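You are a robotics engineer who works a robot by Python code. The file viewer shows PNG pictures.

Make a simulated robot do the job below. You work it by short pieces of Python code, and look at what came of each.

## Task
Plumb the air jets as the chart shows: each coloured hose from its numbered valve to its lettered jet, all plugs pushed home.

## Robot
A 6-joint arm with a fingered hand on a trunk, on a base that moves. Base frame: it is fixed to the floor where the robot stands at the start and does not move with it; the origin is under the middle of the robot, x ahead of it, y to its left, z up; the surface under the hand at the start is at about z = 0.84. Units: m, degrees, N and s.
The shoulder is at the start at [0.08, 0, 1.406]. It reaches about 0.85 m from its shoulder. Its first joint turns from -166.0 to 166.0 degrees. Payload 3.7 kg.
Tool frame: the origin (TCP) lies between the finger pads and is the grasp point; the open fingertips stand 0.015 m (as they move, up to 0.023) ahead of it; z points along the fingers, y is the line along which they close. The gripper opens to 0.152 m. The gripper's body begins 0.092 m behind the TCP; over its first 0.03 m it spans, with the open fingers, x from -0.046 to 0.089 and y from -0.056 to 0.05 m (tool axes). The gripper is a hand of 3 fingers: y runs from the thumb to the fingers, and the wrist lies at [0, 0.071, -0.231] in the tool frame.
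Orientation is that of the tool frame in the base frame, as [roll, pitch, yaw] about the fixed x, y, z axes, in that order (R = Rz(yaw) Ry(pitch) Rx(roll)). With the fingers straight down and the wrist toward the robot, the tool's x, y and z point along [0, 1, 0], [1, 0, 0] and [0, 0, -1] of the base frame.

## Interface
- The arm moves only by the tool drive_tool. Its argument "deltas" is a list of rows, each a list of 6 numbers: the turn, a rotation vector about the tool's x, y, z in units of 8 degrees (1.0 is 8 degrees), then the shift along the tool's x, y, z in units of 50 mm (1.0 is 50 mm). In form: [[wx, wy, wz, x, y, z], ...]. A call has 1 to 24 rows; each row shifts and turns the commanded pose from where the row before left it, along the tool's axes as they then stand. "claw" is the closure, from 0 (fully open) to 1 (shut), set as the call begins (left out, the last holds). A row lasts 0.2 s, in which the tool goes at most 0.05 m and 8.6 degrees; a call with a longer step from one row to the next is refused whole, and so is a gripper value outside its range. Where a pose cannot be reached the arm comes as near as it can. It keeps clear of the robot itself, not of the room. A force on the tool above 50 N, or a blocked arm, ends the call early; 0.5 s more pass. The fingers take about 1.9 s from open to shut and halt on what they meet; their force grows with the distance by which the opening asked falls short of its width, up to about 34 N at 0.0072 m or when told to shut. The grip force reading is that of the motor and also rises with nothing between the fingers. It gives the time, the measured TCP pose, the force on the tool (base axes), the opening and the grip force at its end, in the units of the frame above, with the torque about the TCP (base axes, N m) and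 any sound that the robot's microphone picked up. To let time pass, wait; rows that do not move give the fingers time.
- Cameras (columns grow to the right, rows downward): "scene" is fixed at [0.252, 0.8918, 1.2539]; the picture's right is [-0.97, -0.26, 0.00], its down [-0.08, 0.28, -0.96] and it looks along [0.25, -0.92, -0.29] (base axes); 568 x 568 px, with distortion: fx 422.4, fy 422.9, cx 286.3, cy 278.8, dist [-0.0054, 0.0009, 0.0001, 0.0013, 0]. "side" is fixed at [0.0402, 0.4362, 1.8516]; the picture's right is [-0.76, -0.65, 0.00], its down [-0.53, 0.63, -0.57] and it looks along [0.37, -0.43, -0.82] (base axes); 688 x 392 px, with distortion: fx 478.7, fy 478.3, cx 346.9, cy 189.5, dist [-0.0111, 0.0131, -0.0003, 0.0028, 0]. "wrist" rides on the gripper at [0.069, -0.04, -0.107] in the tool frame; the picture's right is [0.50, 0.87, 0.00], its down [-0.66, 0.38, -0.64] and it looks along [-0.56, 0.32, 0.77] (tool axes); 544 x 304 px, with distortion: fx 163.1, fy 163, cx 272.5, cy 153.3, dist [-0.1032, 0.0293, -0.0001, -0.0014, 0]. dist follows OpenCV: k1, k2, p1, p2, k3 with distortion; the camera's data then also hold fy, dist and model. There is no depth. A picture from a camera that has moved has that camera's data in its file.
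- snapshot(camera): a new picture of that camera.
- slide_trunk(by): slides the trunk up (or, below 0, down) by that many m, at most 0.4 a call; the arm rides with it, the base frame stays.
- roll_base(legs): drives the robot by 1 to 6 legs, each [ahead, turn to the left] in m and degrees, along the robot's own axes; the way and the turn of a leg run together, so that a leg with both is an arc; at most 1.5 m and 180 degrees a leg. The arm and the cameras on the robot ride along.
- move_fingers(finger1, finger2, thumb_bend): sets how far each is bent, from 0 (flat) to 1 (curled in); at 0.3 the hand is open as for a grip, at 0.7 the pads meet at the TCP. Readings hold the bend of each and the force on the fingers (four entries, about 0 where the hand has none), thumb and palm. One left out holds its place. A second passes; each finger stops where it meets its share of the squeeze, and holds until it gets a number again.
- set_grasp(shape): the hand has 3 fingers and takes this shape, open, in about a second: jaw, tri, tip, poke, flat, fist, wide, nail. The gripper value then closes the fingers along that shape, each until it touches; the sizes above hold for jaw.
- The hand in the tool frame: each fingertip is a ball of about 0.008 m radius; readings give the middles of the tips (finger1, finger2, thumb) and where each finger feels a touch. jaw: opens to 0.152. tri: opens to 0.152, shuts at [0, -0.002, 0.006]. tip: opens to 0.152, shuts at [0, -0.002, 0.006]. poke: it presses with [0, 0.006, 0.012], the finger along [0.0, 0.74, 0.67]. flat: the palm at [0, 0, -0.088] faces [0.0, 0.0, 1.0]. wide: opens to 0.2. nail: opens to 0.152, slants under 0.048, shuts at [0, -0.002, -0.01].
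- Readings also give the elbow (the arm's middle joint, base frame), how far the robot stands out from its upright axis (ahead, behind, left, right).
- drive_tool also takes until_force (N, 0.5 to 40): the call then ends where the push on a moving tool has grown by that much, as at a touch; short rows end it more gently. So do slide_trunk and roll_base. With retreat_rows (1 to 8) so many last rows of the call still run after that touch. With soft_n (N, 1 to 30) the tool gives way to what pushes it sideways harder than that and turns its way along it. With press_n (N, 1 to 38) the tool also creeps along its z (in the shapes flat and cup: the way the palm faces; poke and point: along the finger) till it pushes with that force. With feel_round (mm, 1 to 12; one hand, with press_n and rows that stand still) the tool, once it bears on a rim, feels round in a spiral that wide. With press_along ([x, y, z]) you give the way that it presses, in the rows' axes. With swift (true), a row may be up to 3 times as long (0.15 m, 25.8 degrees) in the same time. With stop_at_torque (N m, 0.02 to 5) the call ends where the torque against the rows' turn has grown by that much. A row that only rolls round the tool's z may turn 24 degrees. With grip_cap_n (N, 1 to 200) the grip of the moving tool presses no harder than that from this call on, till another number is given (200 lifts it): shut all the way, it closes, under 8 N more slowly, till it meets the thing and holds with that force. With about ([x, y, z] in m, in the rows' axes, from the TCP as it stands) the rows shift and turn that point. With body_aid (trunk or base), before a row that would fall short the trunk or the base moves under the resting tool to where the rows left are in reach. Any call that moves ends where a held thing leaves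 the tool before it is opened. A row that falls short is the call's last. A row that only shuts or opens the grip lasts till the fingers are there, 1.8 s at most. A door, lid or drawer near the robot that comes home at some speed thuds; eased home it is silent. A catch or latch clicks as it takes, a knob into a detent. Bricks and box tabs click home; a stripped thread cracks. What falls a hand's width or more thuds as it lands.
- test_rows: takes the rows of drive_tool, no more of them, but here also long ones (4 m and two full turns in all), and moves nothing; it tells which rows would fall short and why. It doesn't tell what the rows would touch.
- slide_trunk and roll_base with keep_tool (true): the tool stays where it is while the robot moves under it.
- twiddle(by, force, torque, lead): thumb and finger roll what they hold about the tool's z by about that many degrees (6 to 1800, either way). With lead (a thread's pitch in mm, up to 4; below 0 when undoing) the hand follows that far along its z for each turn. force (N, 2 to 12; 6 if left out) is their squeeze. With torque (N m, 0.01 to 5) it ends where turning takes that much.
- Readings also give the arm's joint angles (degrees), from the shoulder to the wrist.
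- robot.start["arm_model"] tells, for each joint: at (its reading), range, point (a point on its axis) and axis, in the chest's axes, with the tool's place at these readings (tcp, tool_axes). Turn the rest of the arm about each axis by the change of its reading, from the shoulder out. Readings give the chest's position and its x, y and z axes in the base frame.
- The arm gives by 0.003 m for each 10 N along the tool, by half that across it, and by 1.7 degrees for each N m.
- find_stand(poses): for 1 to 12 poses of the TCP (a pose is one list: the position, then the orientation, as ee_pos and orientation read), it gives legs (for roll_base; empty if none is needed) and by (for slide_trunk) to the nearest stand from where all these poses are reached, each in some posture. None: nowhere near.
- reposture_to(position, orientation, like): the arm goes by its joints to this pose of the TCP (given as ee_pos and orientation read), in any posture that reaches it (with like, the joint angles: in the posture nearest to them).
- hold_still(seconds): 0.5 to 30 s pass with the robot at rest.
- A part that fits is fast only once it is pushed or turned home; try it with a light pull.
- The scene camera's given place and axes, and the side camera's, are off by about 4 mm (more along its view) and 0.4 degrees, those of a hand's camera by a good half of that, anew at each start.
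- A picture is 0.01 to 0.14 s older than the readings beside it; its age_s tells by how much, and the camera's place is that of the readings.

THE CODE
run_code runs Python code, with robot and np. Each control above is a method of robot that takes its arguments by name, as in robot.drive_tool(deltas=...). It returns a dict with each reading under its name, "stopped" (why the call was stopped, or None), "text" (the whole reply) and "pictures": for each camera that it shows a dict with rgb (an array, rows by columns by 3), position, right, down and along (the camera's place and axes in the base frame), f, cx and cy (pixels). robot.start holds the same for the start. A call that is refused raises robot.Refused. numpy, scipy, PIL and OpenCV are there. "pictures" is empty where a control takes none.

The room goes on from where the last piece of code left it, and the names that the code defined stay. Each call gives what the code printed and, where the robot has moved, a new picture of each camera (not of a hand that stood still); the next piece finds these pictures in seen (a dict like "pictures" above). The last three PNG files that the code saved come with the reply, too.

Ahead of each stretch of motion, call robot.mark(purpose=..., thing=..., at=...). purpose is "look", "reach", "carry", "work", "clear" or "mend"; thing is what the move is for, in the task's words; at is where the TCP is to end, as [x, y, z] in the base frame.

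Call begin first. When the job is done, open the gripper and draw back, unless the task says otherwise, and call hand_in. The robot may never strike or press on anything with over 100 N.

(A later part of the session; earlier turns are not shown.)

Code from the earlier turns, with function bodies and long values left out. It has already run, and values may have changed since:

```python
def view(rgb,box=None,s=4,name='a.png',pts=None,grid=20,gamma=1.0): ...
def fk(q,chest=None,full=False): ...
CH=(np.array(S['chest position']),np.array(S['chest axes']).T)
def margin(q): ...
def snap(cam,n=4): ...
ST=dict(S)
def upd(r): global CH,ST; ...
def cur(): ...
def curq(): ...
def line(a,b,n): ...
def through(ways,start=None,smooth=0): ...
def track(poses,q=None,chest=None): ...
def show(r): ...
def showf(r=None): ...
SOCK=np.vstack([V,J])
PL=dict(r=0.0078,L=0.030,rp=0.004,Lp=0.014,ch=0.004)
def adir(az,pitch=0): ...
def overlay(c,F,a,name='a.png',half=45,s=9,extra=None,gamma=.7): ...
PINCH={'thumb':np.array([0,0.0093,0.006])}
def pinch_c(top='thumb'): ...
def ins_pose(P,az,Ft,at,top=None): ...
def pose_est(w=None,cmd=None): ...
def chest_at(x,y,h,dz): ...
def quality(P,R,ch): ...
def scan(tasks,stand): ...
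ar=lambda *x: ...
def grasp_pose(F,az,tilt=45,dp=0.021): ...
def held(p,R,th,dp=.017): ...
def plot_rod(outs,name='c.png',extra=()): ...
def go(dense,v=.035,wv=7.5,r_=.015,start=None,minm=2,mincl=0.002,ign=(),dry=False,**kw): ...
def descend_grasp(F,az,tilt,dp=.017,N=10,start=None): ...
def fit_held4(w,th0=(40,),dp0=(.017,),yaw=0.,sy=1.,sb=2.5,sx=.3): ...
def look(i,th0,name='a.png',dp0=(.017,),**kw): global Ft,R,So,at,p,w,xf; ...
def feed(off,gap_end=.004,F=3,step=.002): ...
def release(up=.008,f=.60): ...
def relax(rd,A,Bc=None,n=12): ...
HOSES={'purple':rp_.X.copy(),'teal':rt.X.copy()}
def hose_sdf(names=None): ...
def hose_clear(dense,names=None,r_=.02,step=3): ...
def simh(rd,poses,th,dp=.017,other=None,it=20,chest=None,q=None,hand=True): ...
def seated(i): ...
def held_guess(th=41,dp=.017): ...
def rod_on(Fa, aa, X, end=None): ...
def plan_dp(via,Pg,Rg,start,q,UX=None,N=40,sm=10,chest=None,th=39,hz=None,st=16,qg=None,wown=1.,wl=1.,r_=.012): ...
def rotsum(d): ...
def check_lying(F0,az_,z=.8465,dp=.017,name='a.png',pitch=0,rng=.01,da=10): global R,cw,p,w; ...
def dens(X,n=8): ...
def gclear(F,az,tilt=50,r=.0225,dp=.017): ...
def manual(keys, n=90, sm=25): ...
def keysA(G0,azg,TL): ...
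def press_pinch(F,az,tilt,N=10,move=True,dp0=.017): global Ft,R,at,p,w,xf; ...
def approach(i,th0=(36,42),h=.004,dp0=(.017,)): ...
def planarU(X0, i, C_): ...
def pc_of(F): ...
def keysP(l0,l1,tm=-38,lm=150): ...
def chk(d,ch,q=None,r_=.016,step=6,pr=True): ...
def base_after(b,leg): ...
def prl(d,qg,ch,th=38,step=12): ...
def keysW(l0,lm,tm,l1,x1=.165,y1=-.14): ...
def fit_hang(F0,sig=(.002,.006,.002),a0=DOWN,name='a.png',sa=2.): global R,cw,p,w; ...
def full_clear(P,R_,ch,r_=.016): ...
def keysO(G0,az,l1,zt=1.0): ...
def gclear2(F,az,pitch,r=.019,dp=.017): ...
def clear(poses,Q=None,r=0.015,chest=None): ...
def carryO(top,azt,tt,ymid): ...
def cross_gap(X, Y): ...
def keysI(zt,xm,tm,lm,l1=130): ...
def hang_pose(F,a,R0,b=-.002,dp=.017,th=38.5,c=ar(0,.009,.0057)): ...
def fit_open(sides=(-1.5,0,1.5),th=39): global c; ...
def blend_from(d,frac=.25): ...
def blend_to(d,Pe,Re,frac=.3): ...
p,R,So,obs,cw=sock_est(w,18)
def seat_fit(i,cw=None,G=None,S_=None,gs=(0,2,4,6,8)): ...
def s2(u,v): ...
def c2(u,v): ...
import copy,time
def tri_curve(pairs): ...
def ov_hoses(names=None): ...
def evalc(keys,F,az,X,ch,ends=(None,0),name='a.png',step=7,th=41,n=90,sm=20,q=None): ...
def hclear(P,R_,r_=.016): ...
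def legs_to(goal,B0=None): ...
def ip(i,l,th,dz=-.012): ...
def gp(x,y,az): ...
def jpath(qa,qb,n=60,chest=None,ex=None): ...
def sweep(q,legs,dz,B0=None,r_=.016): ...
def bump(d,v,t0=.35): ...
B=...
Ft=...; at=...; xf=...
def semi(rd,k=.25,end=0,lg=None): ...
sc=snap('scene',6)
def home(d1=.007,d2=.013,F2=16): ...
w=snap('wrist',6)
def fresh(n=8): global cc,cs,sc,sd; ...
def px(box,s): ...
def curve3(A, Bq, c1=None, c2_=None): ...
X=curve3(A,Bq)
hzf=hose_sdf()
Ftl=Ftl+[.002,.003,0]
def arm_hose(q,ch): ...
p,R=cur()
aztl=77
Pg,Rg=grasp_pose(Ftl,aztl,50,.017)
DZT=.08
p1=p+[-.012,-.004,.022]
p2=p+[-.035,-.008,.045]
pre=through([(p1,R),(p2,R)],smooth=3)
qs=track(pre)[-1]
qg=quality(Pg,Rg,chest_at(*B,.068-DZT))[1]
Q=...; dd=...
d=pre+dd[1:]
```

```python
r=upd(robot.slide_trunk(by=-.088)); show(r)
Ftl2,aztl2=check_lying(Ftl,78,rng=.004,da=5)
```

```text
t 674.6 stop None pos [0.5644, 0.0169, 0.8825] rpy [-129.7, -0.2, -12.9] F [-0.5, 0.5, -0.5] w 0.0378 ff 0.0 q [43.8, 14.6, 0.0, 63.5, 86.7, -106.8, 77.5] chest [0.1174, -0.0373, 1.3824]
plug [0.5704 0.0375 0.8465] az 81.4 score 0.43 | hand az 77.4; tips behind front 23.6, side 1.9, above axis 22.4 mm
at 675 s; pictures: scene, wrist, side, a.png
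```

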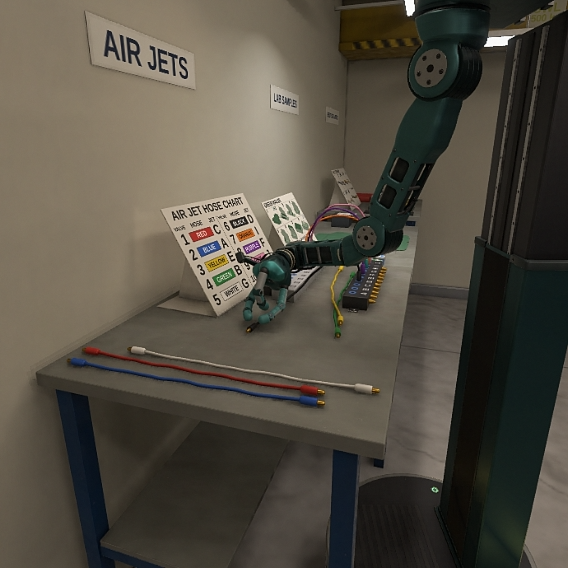

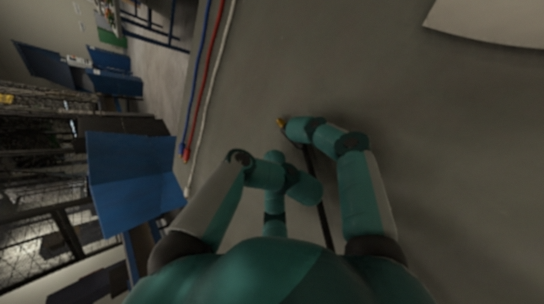

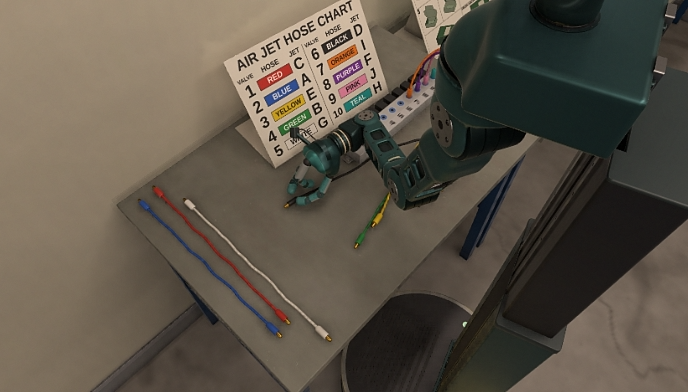

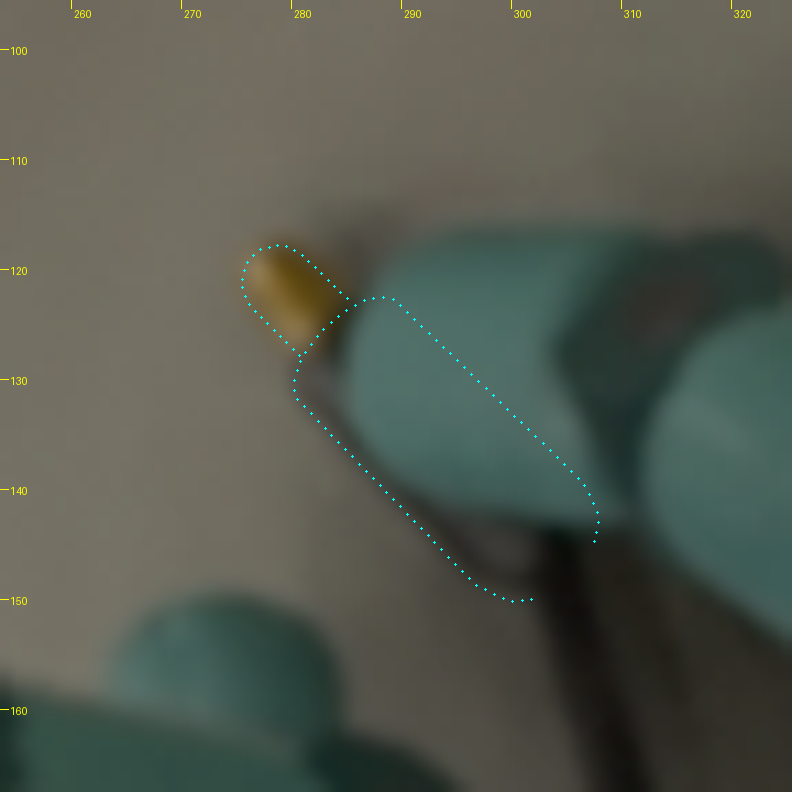

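```python
def grasp2(F,az,tilt=50,azh=None,dp=.017,N=10):
    global Ft,at,xf,p,R,w
    azh=az if azh is None else azh; Fh_=F-adir(az)*dp+adir(azh)*dp
    r=descend_grasp(Fh_,azh,tilt,dp=dp,N=N,start=(p,R))
    if r is None: return None
    F2,az2=check_lying(F,az,name='b.png',rng=.002,da=3); pc=p+R@pinch_c(); dp_=(F2-pc)@adir(az2); side=(pc-F2)@np.cross([0,0,1],adir(az2))
    if not(.0125<dp_<.0205) or abs(side)>.0035: print('NOT PINCHED'); return None
    r=upd(robot.move_fingers(finger1=1,finger2=1)); showf()
    w=snap('wrist',6); Ft,at,xf,s_,c=fit_held4(w,th0=(39,),dp0=(dp_,)); print(np.round(xf,1),round(s_,2)); overlay(c,Ft,at,'a.png',half=36,s=12,gamma=.55); p,R=pose_est(w); return r
Ftl,aztl=Ftl2,aztl2
r=grasp2(Ftl,aztl,49.5,azh=80)
```

```text
rows 2 margin 7.3 step 5.4 q3min 54 {'table': (0.002, 1, 1), 'valve': (0.0338, 1, 15)} qend [  42.   18.   54.   84. -107.   71.]
t 675.9 stop None pos [0.5673, 0.0215, 0.8606] rpy [-130.3, 0.2, -9.8] F [1.2, -0.5, 0.1] w 0.0378 ff 0.1 q [42.4, 18.5, 0.0, 53.4, 83.7, -107.5, 71.0] chest [0.1176, -0.0373, 1.3824]
t 677.1 stop None pos [0.5669, 0.0187, 0.8593] rpy [-130.0, -0.1, -9.9] F [-0.2, 0.8, 10.0] w 0.0371 ff 5.1 q [42.4, 19.0, 0.0, 51.8, 83.5, -107.5, 69.8] chest [0.1177, -0.0366, 1.3842]
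bend [0.65, 0.65, 1.0] forces [5.2, 5.0, 0.0, 0.0, 0.0, 0.1] tips [[0.0166, 0.0092, 0.0062], [-0.0159, 0.0091, 0.0051], [-0.0001, 0.0301, -0.0394]] {'touch': [[0.019, 0.0164, 0.0112], [-0.0194, 0.0161, 0.0102], None]}
plug [0.5681 0.0373 0.8465] az 78.8 score 0.41 | hand az 80.2; tips behind front 19.5, side -2.9, above axis 2.6 mm
bend [0.68, 0.68, 1.0] forces [14.6, 12.5, 0.0, 0.0, 0.1, 0.0] tips [[0.0113, 0.0066, 0.0045], [-0.0125, 0.0075, 0.0052], [-0.0002, 0.029, -0.0409]] {'touch': [[0.0092, 0.0089, 0.0074], [-0.0077, 0.0074, 0.0054], None]}
[36.7 18.3 -0.5 -0.5 -0.1] 0.4
at 678 s; pictures: scene, wrist, side, b.png, a.png
```

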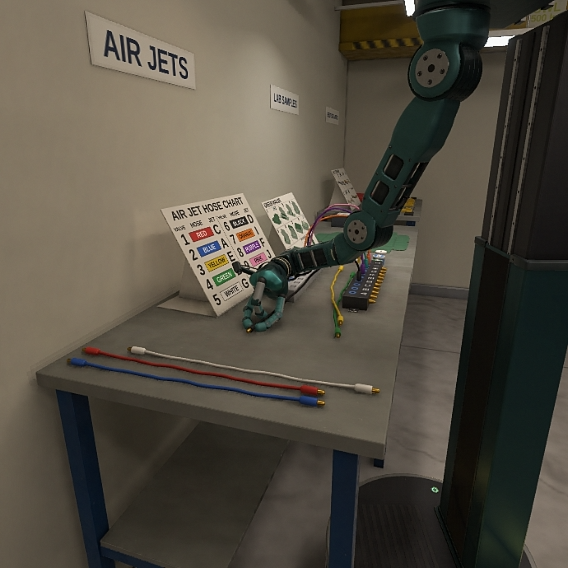

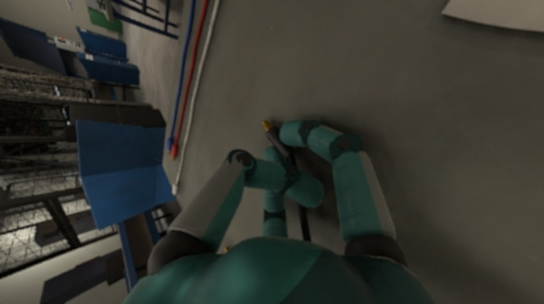

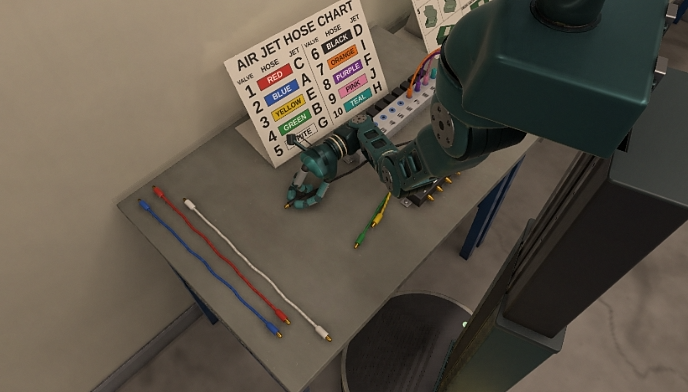

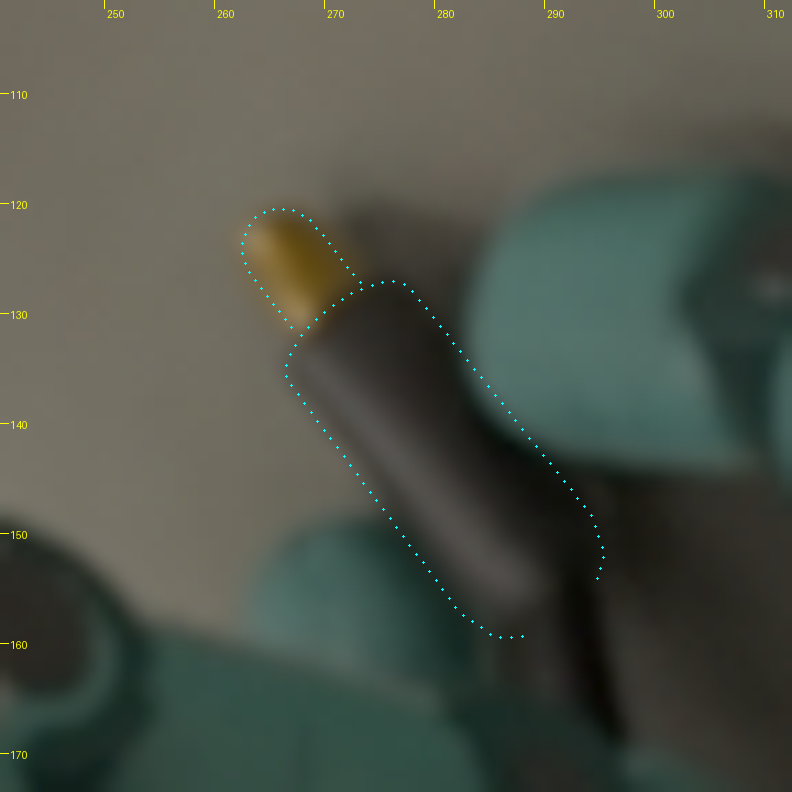

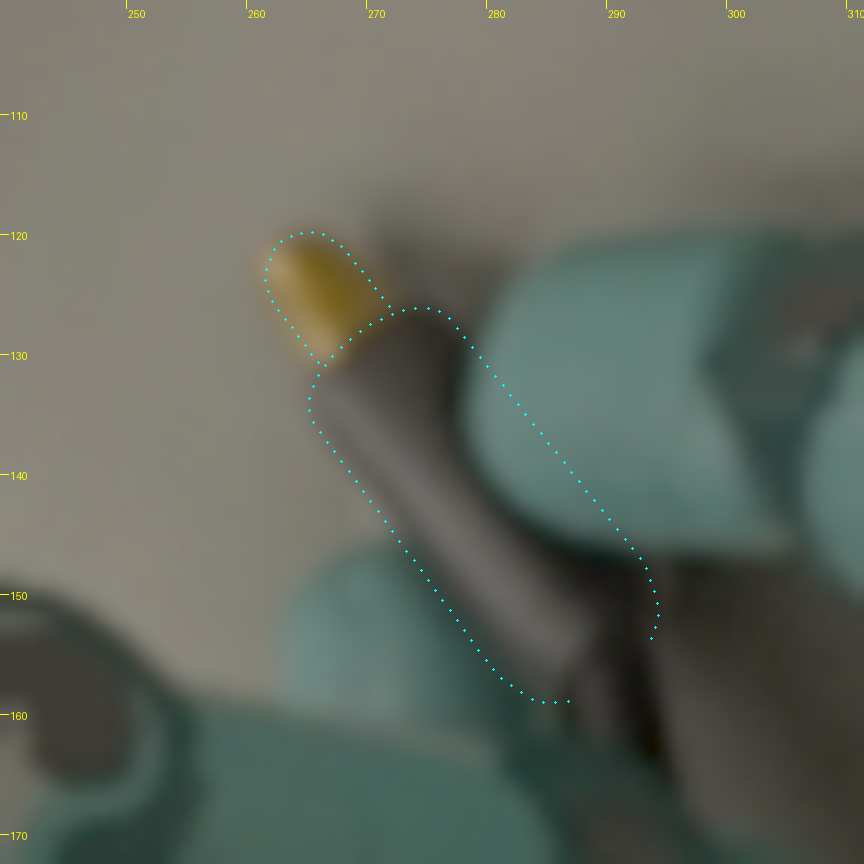

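```python
Xb=np.vstack([X[2:-1],SOCK[13]+[0,0,.04],SOCK[13]+[0,0,.03],SOCK[13]-[0,0,.015]])
HOSES.pop('black'); hzf=hose_sdf()
p,R=pose_est(); F0,a0_=held(p,R,39,.018)
def mkrod(k,lg=.13):
    rd=semi(rod_on(F0,a0_,Xb),k,0,lg); relax(rd,(F0,a0_),seated(13),4); return rd
V6=SOCK[5]; UP=.07; ch2=(CH[0]+[0,0,UP],CH[1]); pc=cur()[0]+cur()[1]@PINCH['thumb']
def trial2(keys,i0,ch,rods,name='a.png',step=6,end=None,th=39,n=90,sm=18,up=0):
    d=manual(keys,n=n,sm=sm)
    if end is not None: d=blend_to(d,*end,.15)
    Qd=track(d,q=curq(),chest=ch); print('margin',np.round([margin(x) for x in Qd[::8]]),'q3',np.round(np.nanmin(Qd[:,2])),'step',np.round(np.nanmax(np.abs(np.diff(Qd,axis=0)))),clear(d,Qd,.016,ch),'hoses',min(hclear(*x)[:2] for x in d[::3]),'arm',min(arm_hose(q,ch) for q in Qd[::4]))
    fin=[]
    for rd in rods:
        rd=copy.deepcopy(rd)
        if up: simh(rd,line(cur(),(cur()[0]+[0,0,up],cur()[1]),6),th,other=seated(i0),hand=False)
        o=simh(rd,d[::2]+[d[-1]]*4,th,other=seated(i0),chest=ch); fin.append(o[-1][2])
        for x in o[::step]+[o[-1]]:
            Xx=x[2]; j=Xx[:,2].argmax(); print('  ',np.round(x[0],3),'kap %4d side %4d hand %.3f'%(x[3],x[4],x[5]),tuple(int(v) for v in x[6]),'top',np.round(Xx[j],3),'mid',np.round(Xx[13],3))
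    plot_rod(o[::4]+[o[-1]],name,extra=list(HOSES.values())+fin); return d,fin
Kc=[(pc+[0,0,UP],80,49.5),(ar(.56,-.01,.985),80,30),(ar(.555,-.11,1.03),84,0),(ar(.56,-.23,1.03),92,-25),(ar(.56,-.34,.995),98,-38),(V6+[0,.005,.08],100,-39),(V6+[0,0,.05],100,-39)]
rods=[mkrod(.02),mkrod(.3)]
d,fin=trial2(Kc,13,ch2,rods,up=UP)
```

```text
margin [  8.   7.   2.  -5. -12. -16. -16. -13.  -7.   1.   9.  18.] q3 51.0 step 5.0 {'valve': (0.0416, 89, 0), 'plugs': (0.0208, 89, 4)} hoses (0.029, 12) arm 0.135
   [0.569 0.02  0.927] kap    6 side  -25 hand 0.005 (0, 26) top [ 0.414 -0.247  0.976] mid [ 0.451 -0.195  0.961]
   [ 0.561 -0.008  0.988] kap   52 side   10 hand 0.015 (0, 26) top [ 0.454 -0.27   0.986] mid [ 0.486 -0.241  0.979]
   [ 0.558 -0.064  1.021] kap   76 side   27 hand 0.016 (0, 2) top [ 0.556 -0.079  1.019] mid [ 0.504 -0.292  0.986]
   [ 0.557 -0.128  1.037] kap   84 side   32 hand 0.014 (0, 2) top [ 0.556 -0.143  1.04 ] mid [ 0.504 -0.342  0.988]
   [ 0.559 -0.197  1.034] kap   86 side   24 hand 0.014 (0, 1) top [ 0.559 -0.21   1.041] mid [ 0.488 -0.392  0.985]
   [ 0.559 -0.264  1.018] kap   86 side    4 hand 0.014 (0, 0) top [ 0.56  -0.276  1.028] mid [ 0.453 -0.435  0.978]
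   [ 0.558 -0.33   0.994] kap   79 side  -26 hand 0.011 (0, 12) top [ 0.559 -0.341  1.004] mid [ 0.409 -0.461  0.97 ]
   [ 0.551 -0.384  0.953] kap   64 side  -55 hand 0.006 (0, 13) top [ 0.347 -0.411  0.977] mid [ 0.371 -0.469  0.961]
   [ 0.551 -0.393  0.926] kap   59 side  -63 hand 0.005 (0, 13) top [ 0.345 -0.411  0.975] mid [ 0.366 -0.469  0.956]
   [ 0.551 -0.393  0.926] kap   59 side  -63 hand 0.005 (0, 13) top [ 0.345 -0.411  0.975] mid [ 0.366 -0.469  0.956]
   [0.569 0.02  0.927] kap    3 side  -10 hand 0.003 (0, 26) top [ 0.422 -0.251  0.973] mid [ 0.463 -0.201  0.959]
   [ 0.561 -0.008  0.988] kap   16 side    0 hand 0.006 (0, 26) top [ 0.469 -0.239  1.012] mid [ 0.469 -0.239  1.012]
   [ 0.558 -0.064  1.021] kap   22 side    0 hand 0.007 (0, 26) top [ 0.506 -0.239  1.059] mid [ 0.461 -0.285  1.05 ]
   [ 0.557 -0.128  1.037] kap   28 side   -5 hand 0.009 (0, 26) top [ 0.506 -0.272  1.094] mid [ 0.442 -0.324  1.071]
   [ 0.559 -0.197  1.034] kap   28 side  -17 hand 0.009 (0, 26) top [ 0.488 -0.316  1.112] mid [ 0.416 -0.35   1.082]
   [ 0.559 -0.264  1.018] kap   13 side  -26 hand 0.006 (0, 26) top [ 0.466 -0.332  1.122] mid [ 0.388 -0.345  1.091]
   [ 0.558 -0.33   0.994] kap   -4 side  -22 hand 0.002 (0, 26) top [ 0.445 -0.334  1.117] mid [ 0.386 -0.327  1.092]
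   [ 0.551 -0.384  0.953] kap   -7 side  -11 hand -0.000 (1, 24) top [ 0.445 -0.352  1.097] mid [ 0.406 -0.338  1.084]
   [ 0.551 -0.393  0.926] kap   -4 side   -6 hand 0.000 (1, 24) top [ 0.458 -0.363  1.084] mid [ 0.419 -0.346  1.077]
   [ 0.551 -0.393  0.926] kap   -4 side   -6 hand 0.000 (1, 24) top [ 0.458 -0.363  1.084] mid [ 0.419 -0.346  1.077]
at 678 s; pictures: a.png
```

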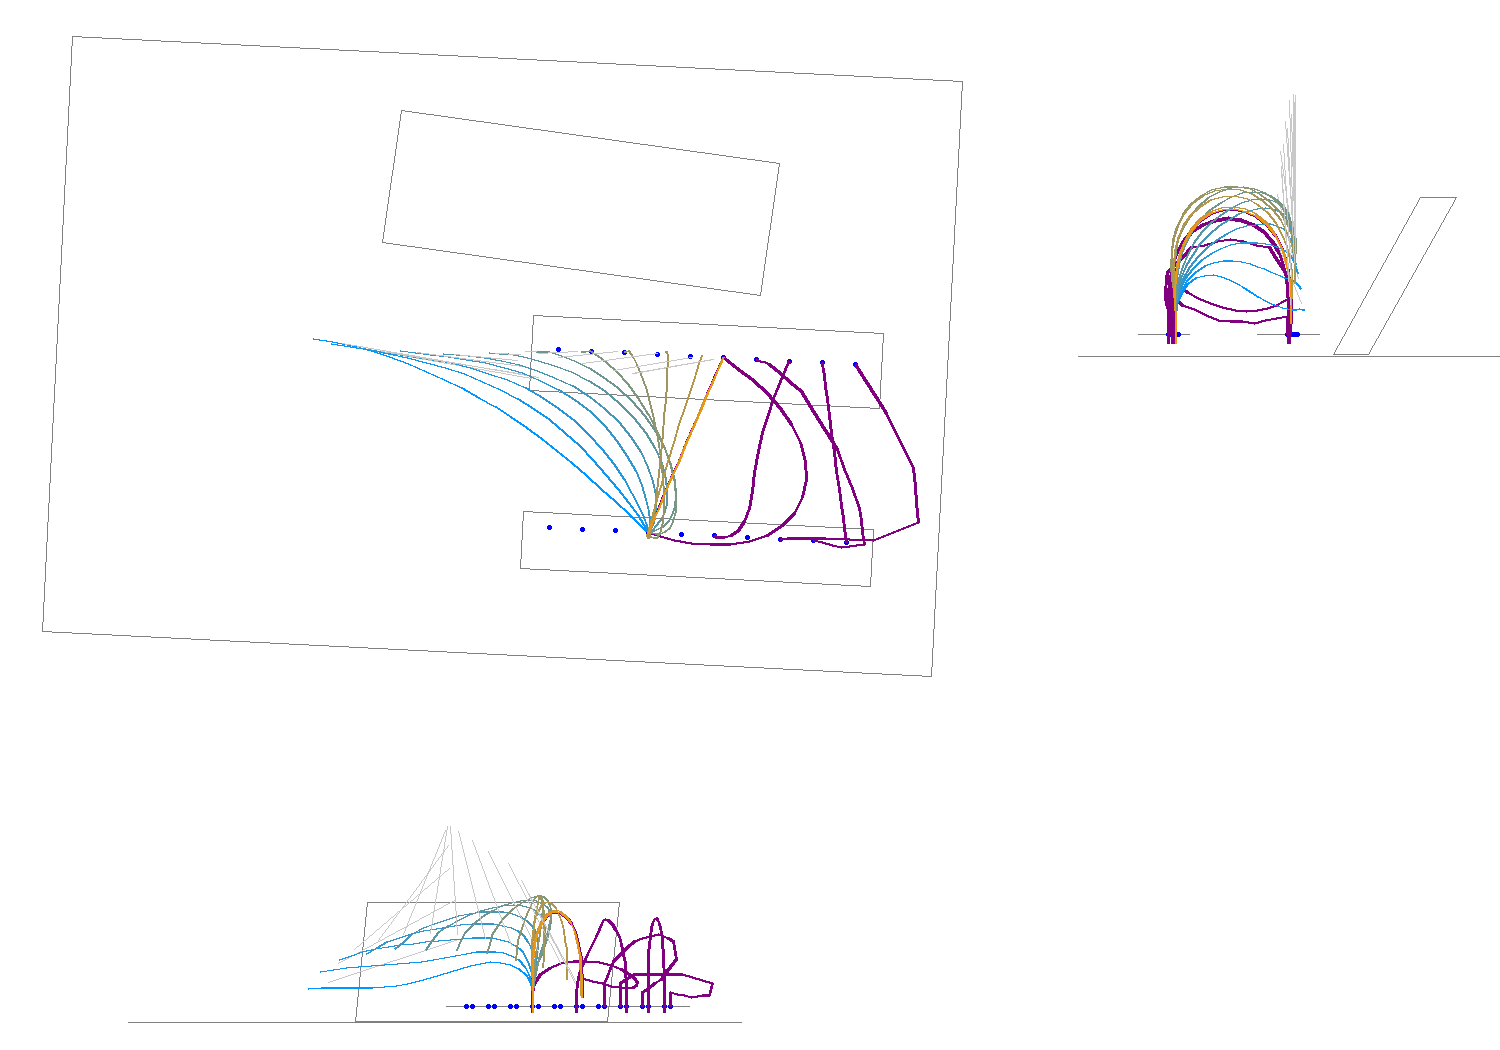

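```python
UP=.088; ch2=(CH[0]+[0,0,UP],CH[1])
rods=[mkrod(.06,.14),mkrod(.15,.14)]
Kc=[(pc+[0,0,UP],80,49.5),(ar(.575,-.02,.975),70,32),(ar(.585,-.11,.995),60,3),(ar(.59,-.22,.995),64,-24),(ar(.58,-.33,.98),80,-38),(V6+[.004,.005,.075],92,-39),(V6+[0,0,.05],94,-39)]
Pe,Re=ins_pose(V6+[0,0,.018+PL['Lp']],94,*held_guess(38.5,.018))
d,fin=trial2(Kc,13,ch2,rods,up=UP,end=(Pe,Re))
```

```text
margin [ 8. 13. 15. 13.  9.  7.  7.  8. 10. 14. 17. 23.] q3 51.0 step 5.0 {'valve': (0.0404, 89, 0), 'plugs': (0.0223, 89, 4)} hoses (0.03, 12) arm 0.139
   [0.569 0.02  0.945] kap   -2 side  -23 hand 0.002 (0, 26) top [ 0.424 -0.232  0.985] mid [ 0.449 -0.197  0.979]
   [ 0.577 -0.025  0.985] kap   12 side    1 hand 0.005 (0, 26) top [ 0.458 -0.242  1.026] mid [ 0.458 -0.242  1.026]
   [ 0.585 -0.083  0.999] kap   25 side   14 hand 0.008 (0, 26) top [ 0.492 -0.26   1.056] mid [ 0.458 -0.287  1.051]
   [ 0.591 -0.145  1.001] kap   39 side   16 hand 0.012 (0, 26) top [ 0.489 -0.308  1.071] mid [ 0.45  -0.327  1.062]
   [ 0.594 -0.207  0.998] kap   53 side    7 hand 0.015 (0, 26) top [ 0.497 -0.341  1.079] mid [ 0.436 -0.358  1.067]
   [ 0.588 -0.27   0.989] kap   57 side   -9 hand 0.016 (0, 26) top [ 0.479 -0.38   1.082] mid [ 0.416 -0.381  1.069]
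   [ 0.577 -0.331  0.976] kap   44 side  -30 hand 0.014 (0, 26) top [ 0.435 -0.395  1.088] mid [ 0.396 -0.382  1.075]
   [ 0.558 -0.383  0.947] kap    3 side  -24 hand 0.004 (0, 26) top [ 0.44  -0.37   1.093] mid [ 0.402 -0.353  1.082]
   [ 0.552 -0.393  0.925] kap   -4 side  -12 hand 0.001 (0, 26) top [ 0.455 -0.366  1.084] mid [ 0.416 -0.349  1.077]
   [ 0.552 -0.393  0.925] kap   -4 side  -12 hand 0.001 (0, 26) top [ 0.455 -0.366  1.084] mid [ 0.416 -0.349  1.077]
   [0.569 0.02  0.945] kap   -1 side  -16 hand 0.002 (0, 26) top [ 0.428 -0.234  0.983] mid [ 0.454 -0.199  0.977]
   [ 0.577 -0.025  0.985] kap    8 side    0 hand 0.004 (0, 26) top [ 0.47  -0.224  1.028] mid [ 0.455 -0.24   1.028]
   [ 0.585 -0.083  0.999] kap   15 side    1 hand 0.005 (0, 26) top [ 0.477 -0.247  1.065] mid [ 0.444 -0.275  1.058]
   [ 0.591 -0.145  1.001] kap   23 side   -2 hand 0.007 (0, 26) top [ 0.487 -0.272  1.086] mid [ 0.433 -0.306  1.073]
   [ 0.594 -0.207  0.998] kap   28 side  -12 hand 0.009 (0, 26) top [ 0.478 -0.305  1.099] mid [ 0.42  -0.326  1.081]
   [ 0.588 -0.27   0.989] kap   20 side  -24 hand 0.008 (0, 26) top [ 0.467 -0.326  1.105] mid [ 0.406 -0.333  1.086]
   [ 0.577 -0.331  0.976] kap   -4 side  -27 hand 0.002 (0, 26) top [ 0.464 -0.323  1.105] mid [ 0.402 -0.317  1.087]
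   [ 0.558 -0.383  0.947] kap   -8 side  -15 hand 0.000 (0, 26) top [ 0.449 -0.351  1.094] mid [ 0.41  -0.337  1.083]
   [ 0.552 -0.393  0.925] kap   -4 side   -9 hand 0.001 (1, 24) top [ 0.457 -0.364  1.084] mid [ 0.418 -0.347  1.077]
   [ 0.552 -0.393  0.925] kap   -4 side   -9 hand 0.001 (1, 24) top [ 0.457 -0.364  1.084] mid [ 0.418 -0.347  1.077]
at 678 s; pictures: a.png
```

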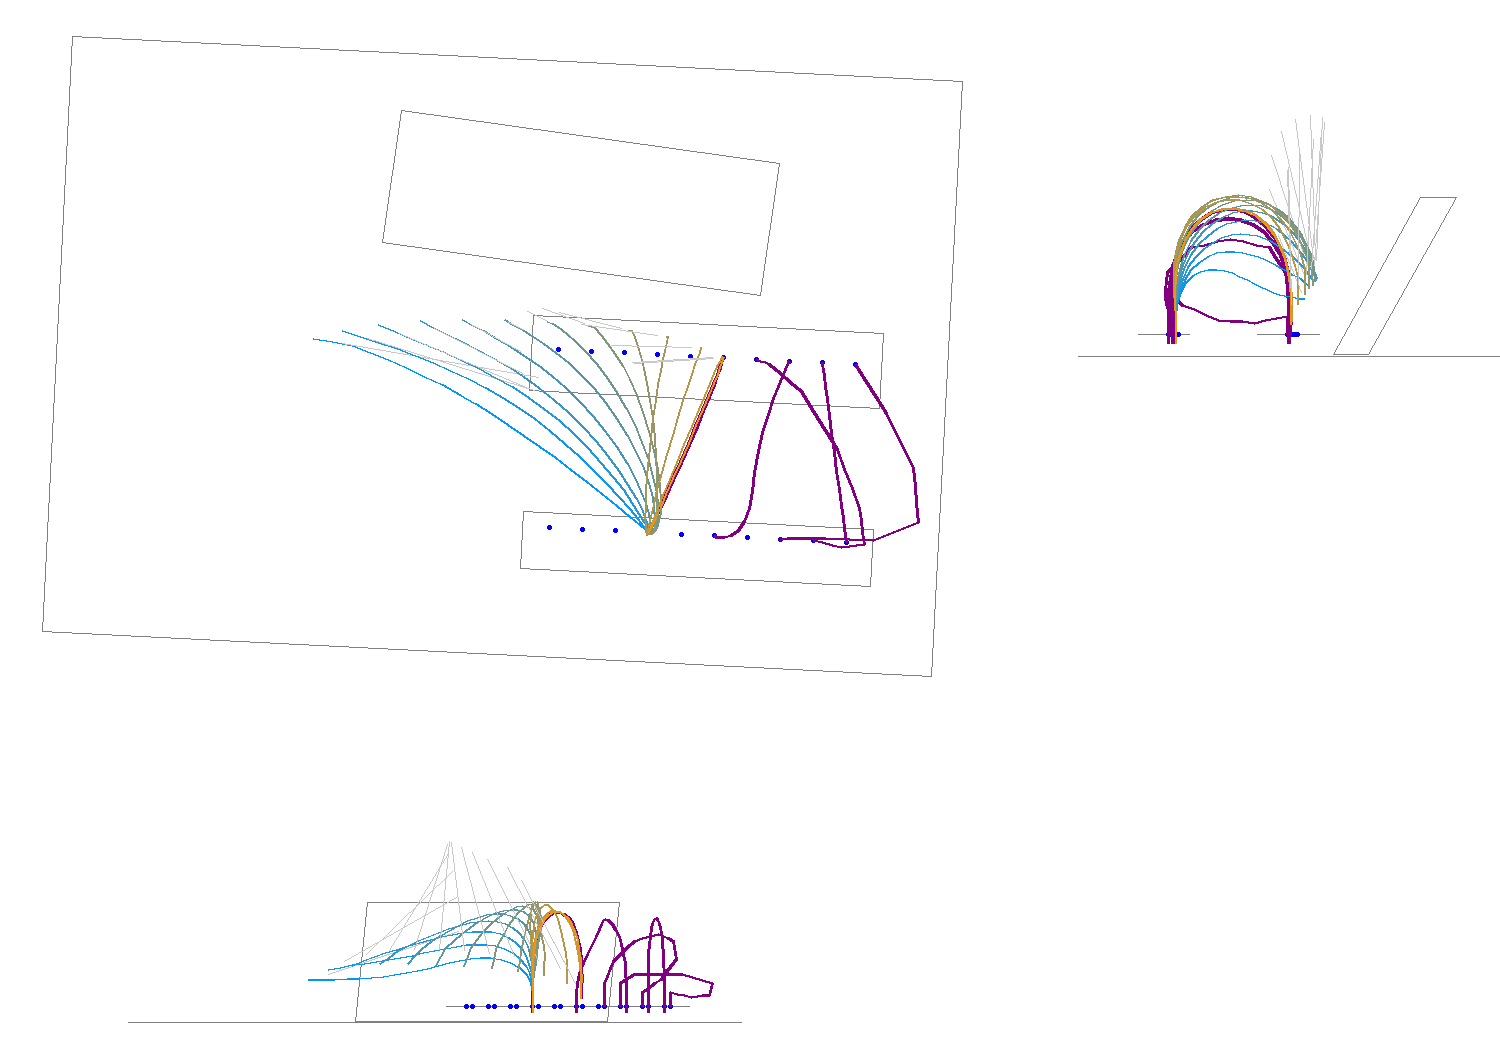

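```python
robot.mark(purpose='carry',thing='black hose plug to valve 6',at=[float(v) for v in Pe])
r=upd(robot.slide_trunk(by=UP)); show(r); showf()
if ST['fingertips'][0][0]-ST['fingertips'][1][0]>.019:
    d=blend_from(d,.15); r=go(d,v=.035); showf()
    look(5,(36,42),dp0=(.018,)); fresh(6)
    view(sc['rgb'],(250,170,420,320),s=5,name='b.png',gamma=.7)
```

```text
t 680.0 stop None pos [0.5671, 0.0205, 0.9438] rpy [-130.3, 0.2, -9.8] F [-0.1, -0.2, 0.5] w 0.0368 ff 8.9 q [42.4, 18.9, 0.0, 51.8, 83.3, -107.3, 69.8] chest [0.1194, -0.0363, 1.471]
bend [0.67, 0.68, 1.0] forces [9.1, 9.3, 0.0, 0.0, 0.0, 0.0] tips [[0.0132, 0.0072, 0.005], [-0.0125, 0.0075, 0.0052], [-0.0002, 0.029, -0.0409]] {'touch': [[0.0068, 0.0074, 0.0061], [-0.0065, 0.0078, 0.0045], None]}
rows 18 margin 6.5 step 13.7 q3min 60 {'valve': (0.0401, 17, 0), 'plugs': (0.0224, 17, 4)} qend [ 53.  28.  62.   1. -91.  46.]
t 684.0 stop None pos [0.5486, -0.3922, 0.926] rpy [141.2, 0.1, 3.7] F [0.4, -0.1, -0.9] w 0.0377 ff 8.4 q [53.5, 27.5, 0.0, 62.9, 0.9, -91.4, 46.8] chest [0.1192, -0.0362, 1.471]
bend [0.67, 0.68, 1.0] forces [8.3, 8.6, 0.0, 0.0, 0.1, 0.0] tips [[0.0132, 0.0072, 0.005], [-0.0128, 0.0068, 0.0047], [0.0, 0.0285, -0.0413]] {'touch': [[0.0076, 0.0086, 0.0065], [-0.0061, 0.0079, 0.0048], None]}
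fit [36.9 18.7 -2.  -0.7 -0.1] 0.56 rings [-0.1  0.2 -0.4] [('4', 0.85), ('5', 0.86), ('6', 0.86)] | tip-socket mm [-3.4 -1.1 18.9] axis deg [-0.7 -1.9]
at 684 s; pictures: scene, wrist, side, a.png, b.png
```

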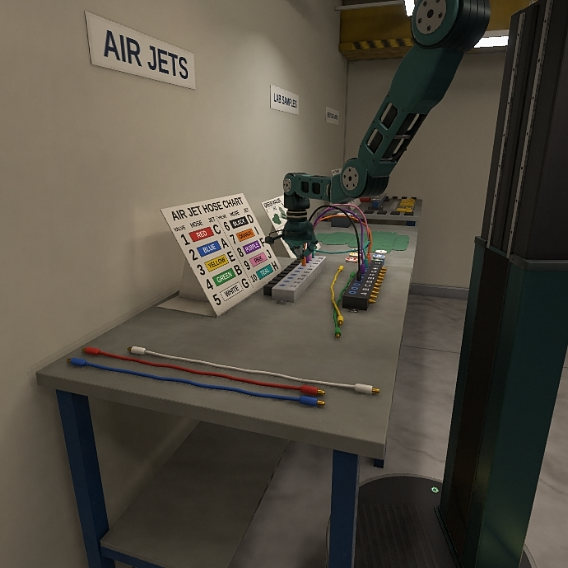

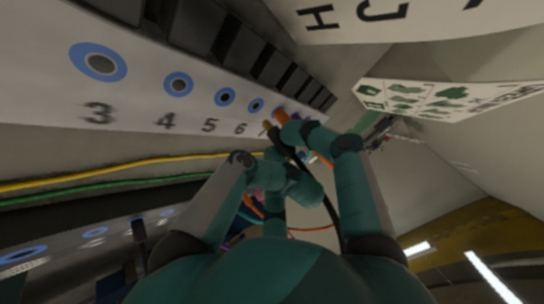

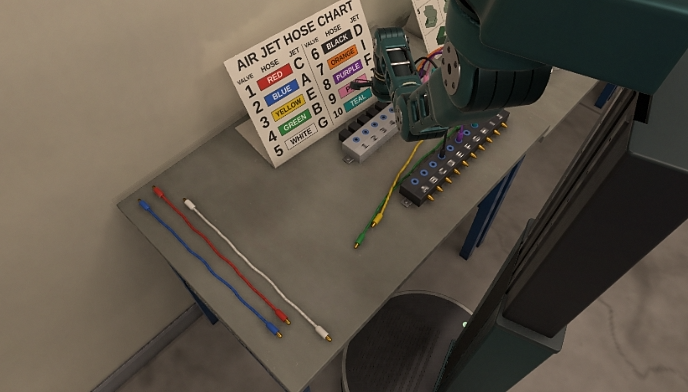

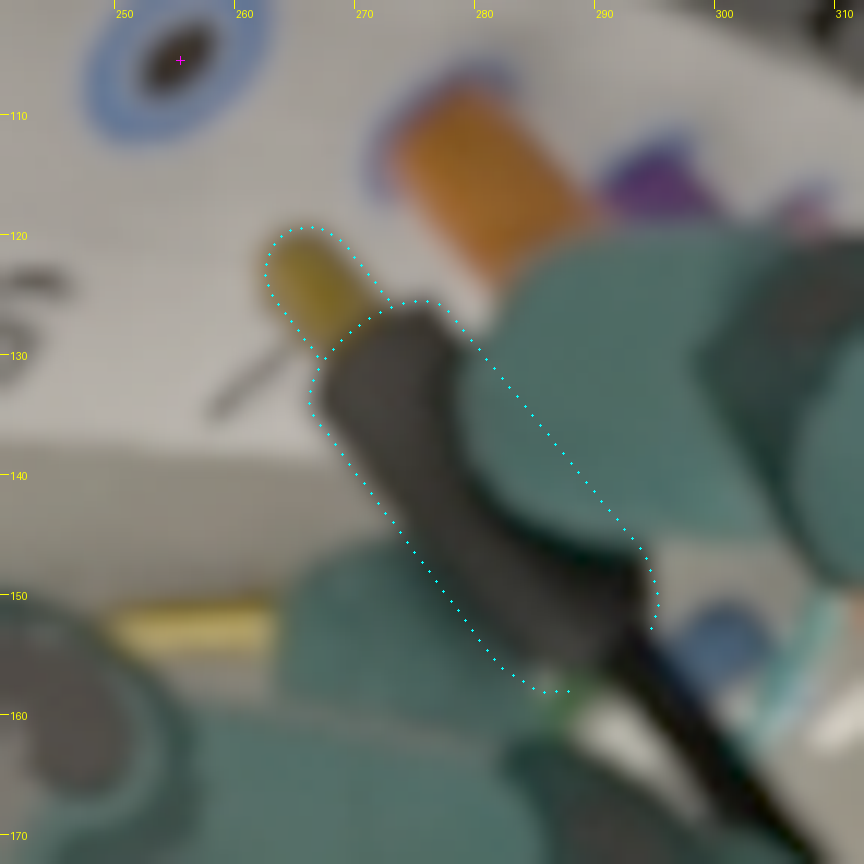

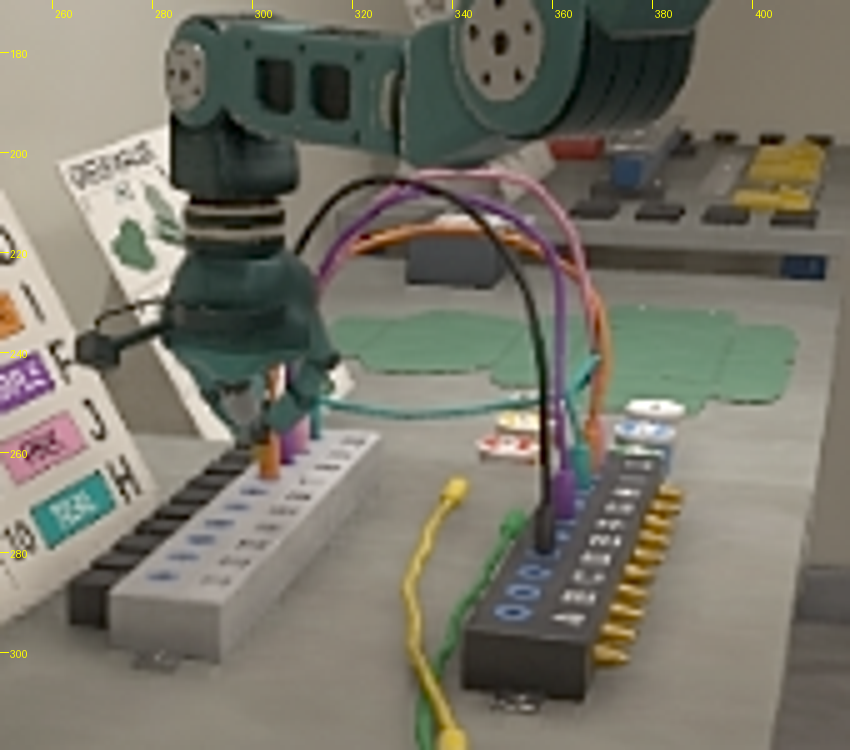

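```python
approach(5,(36,40),dp0=(.0185,))
pp,RR=cur(); print(quality(pp-[0,0,.029],RR,CH)[:2],hclear(pp-[0,0,.02],RR))
```

```text
t 685.1 stop None pos [0.552, -0.3934, 0.913] rpy [143.1, -0.6, 3.9] F [-0.2, -0.8, -0.5] w 0.0371 ff 8.7 q [54.1, 29.2, 0.0, 57.6, 2.7, -88.6, 45.8] chest [0.1192, -0.0364, 1.471]
bend [0.67, 0.68, 1.0] forces [8.3, 8.7, 0.0, 0.0, 0.0, 0.0] tips [[0.0132, 0.0072, 0.005], [-0.0128, 0.0068, 0.0047], [0.0002, 0.0299, -0.0392]] {'touch': [[0.007, 0.0093, 0.0057], [-0.0061, 0.0078, 0.0049], None]}
fit [37.3 18.6 -2.1 -0.8 -0.1] 0.56 rings [ 0.   0.1 -0.1] [('4', 0.86), ('5', 0.86), ('6', 0.77)] | tip-socket mm [ 0.4 -0.1  5. ] axis deg [-0.2  0.5]
(np.float64(27.583099586941096), array([ 54.2456,  31.0583,  47.5831,   2.6752, -80.3859,  45.262 ])) (0.025, 12, {'valve': 0.008})
at 685 s; pictures: scene, wrist, side, a.png, b.png
```

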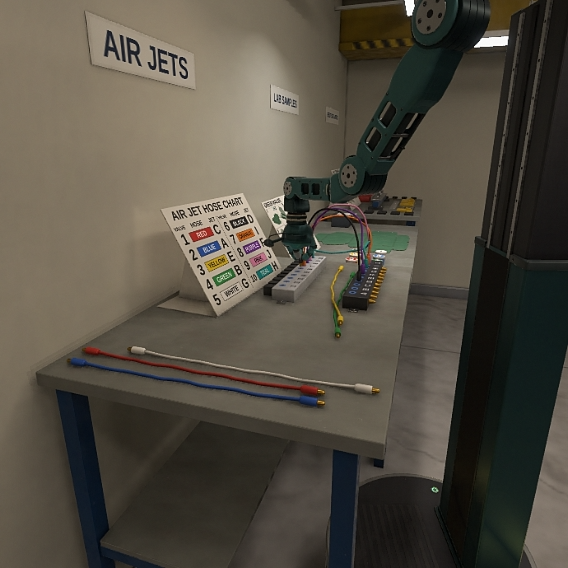

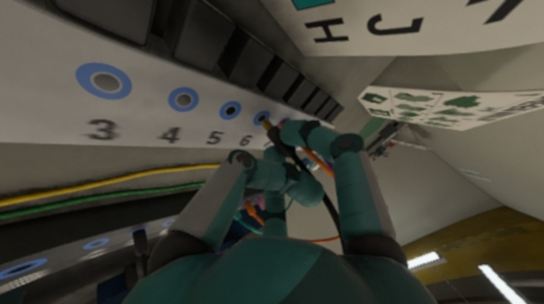

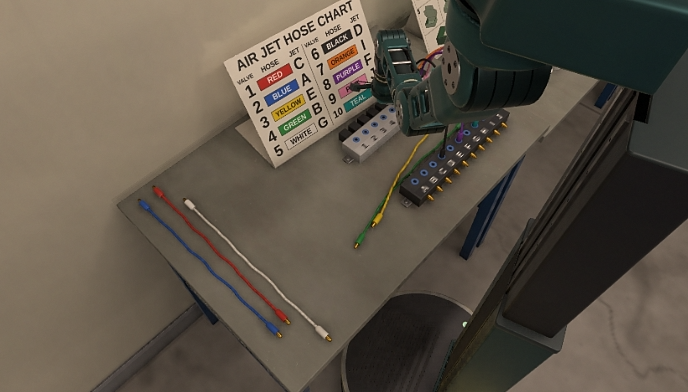

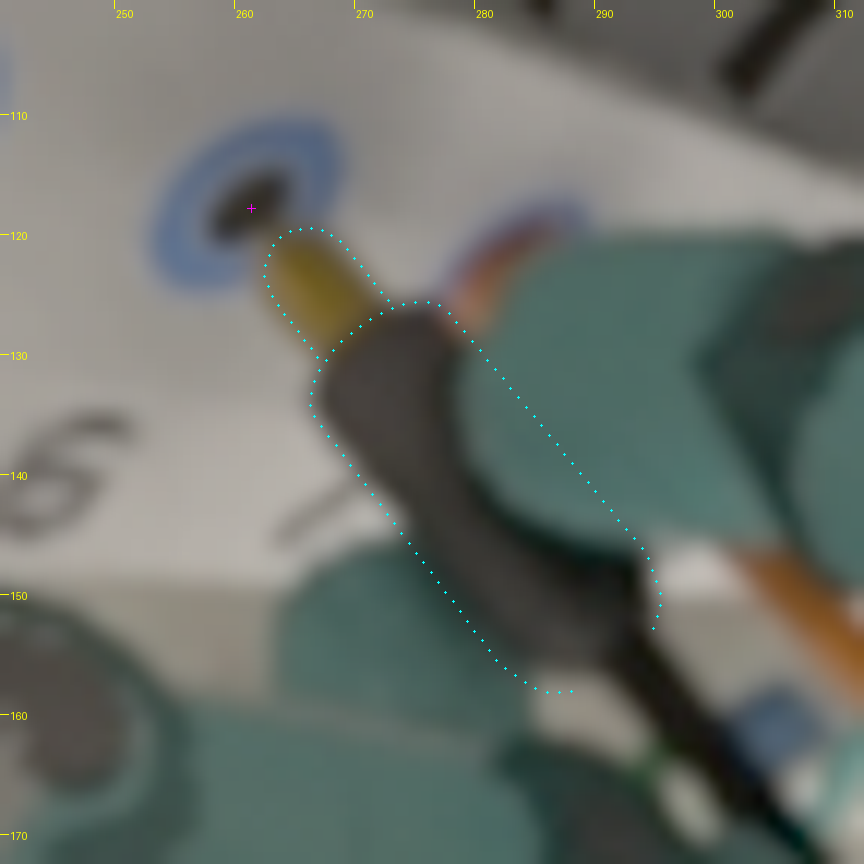

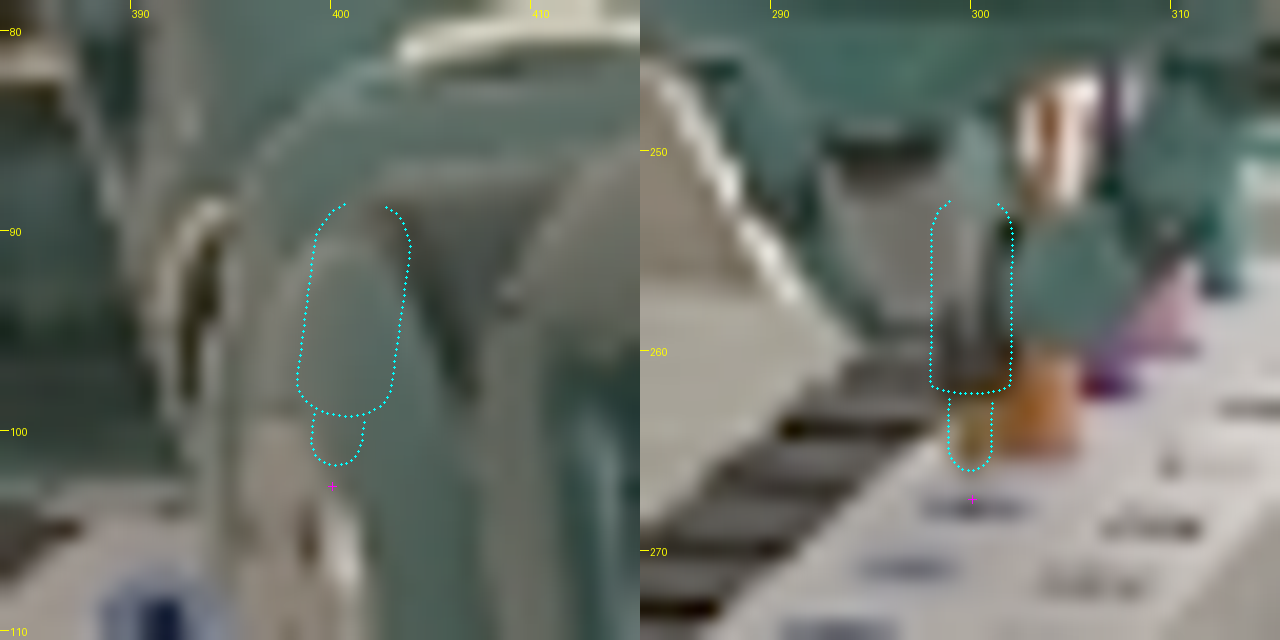

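```python
def insert(off,name):
    robot.mark(purpose='work',thing=name,at=[float(v) for v in cur()[0]-[0,0,.019]])
    r=feed(off); p_,R_=pose_est(); gap=(p_+R_@Ft-So)[2]
    if gap<.0118: r=home()
    else: print('NOT IN THE BORE',gap)
    showf(); w_=snap('wrist',6); view(w_['rgb'],(235,95,325,185),s=9,name='a.png',grid=10,gamma=.55); return r
r=insert((.0002,0),'push the black plug home in valve 6')
```

```text
t 687.2 stop stopped in row 8: the force on the tool changed by as much as was asked; the commanded pose now lies on the row's line, as far along as the tool got F [-0.5, 0.3, 0.2] T [0.03, 0.03, 0.04] ff [8.2, 8.8, 0.0] heard None | front gap [2.2 0.2 9.2] touch [ 2.7  1.5 27.8] tipsx [ 11.7 -10.7]
t 688.6 stop None F [-3.1, 1.4, 6.4] T [-0.04, 0.01, -0.01] ff [8.6, 10.7, 0.0] heard None | front gap [1.6 1.3 6.1] touch [ 2.5  3.  24.6] tipsx [ 11.7 -10.7]
t 689.6 stop None F [-1.9, 0.0, 5.4] T [-0.07, 0.05, -0.03] ff [15.3, 17.5, 0.1] heard None | front gap [1.3 0.9 5.8] touch [ 1.8  2.8 23.9] tipsx [ 11.9 -10.8]
t 691.6 stop None F [-3.3, 2.2, 13.9] T [-0.17, -0.03, -0.04] ff [15.9, 20.3, 0.0] heard snap | front gap [ 2.8  1.  -2.7] touch [ 2.2  2.8 17.4] tipsx [ 11.2 -10.5]
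bend [0.69, 0.69, 1.0] forces [15.9, 20.3, 0.0, 0.0, 0.0, 0.0] tips [[0.0112, 0.0069, 0.0029], [-0.0105, 0.0068, 0.0027], [0.0, 0.0298, -0.0392]] {'touch': [[0.0063, 0.0078, 0.0042], [-0.0072, 0.0085, 0.0036], None], 'heard': 'snap'}
at 692 s; pictures: scene, wrist, side, a.png
```

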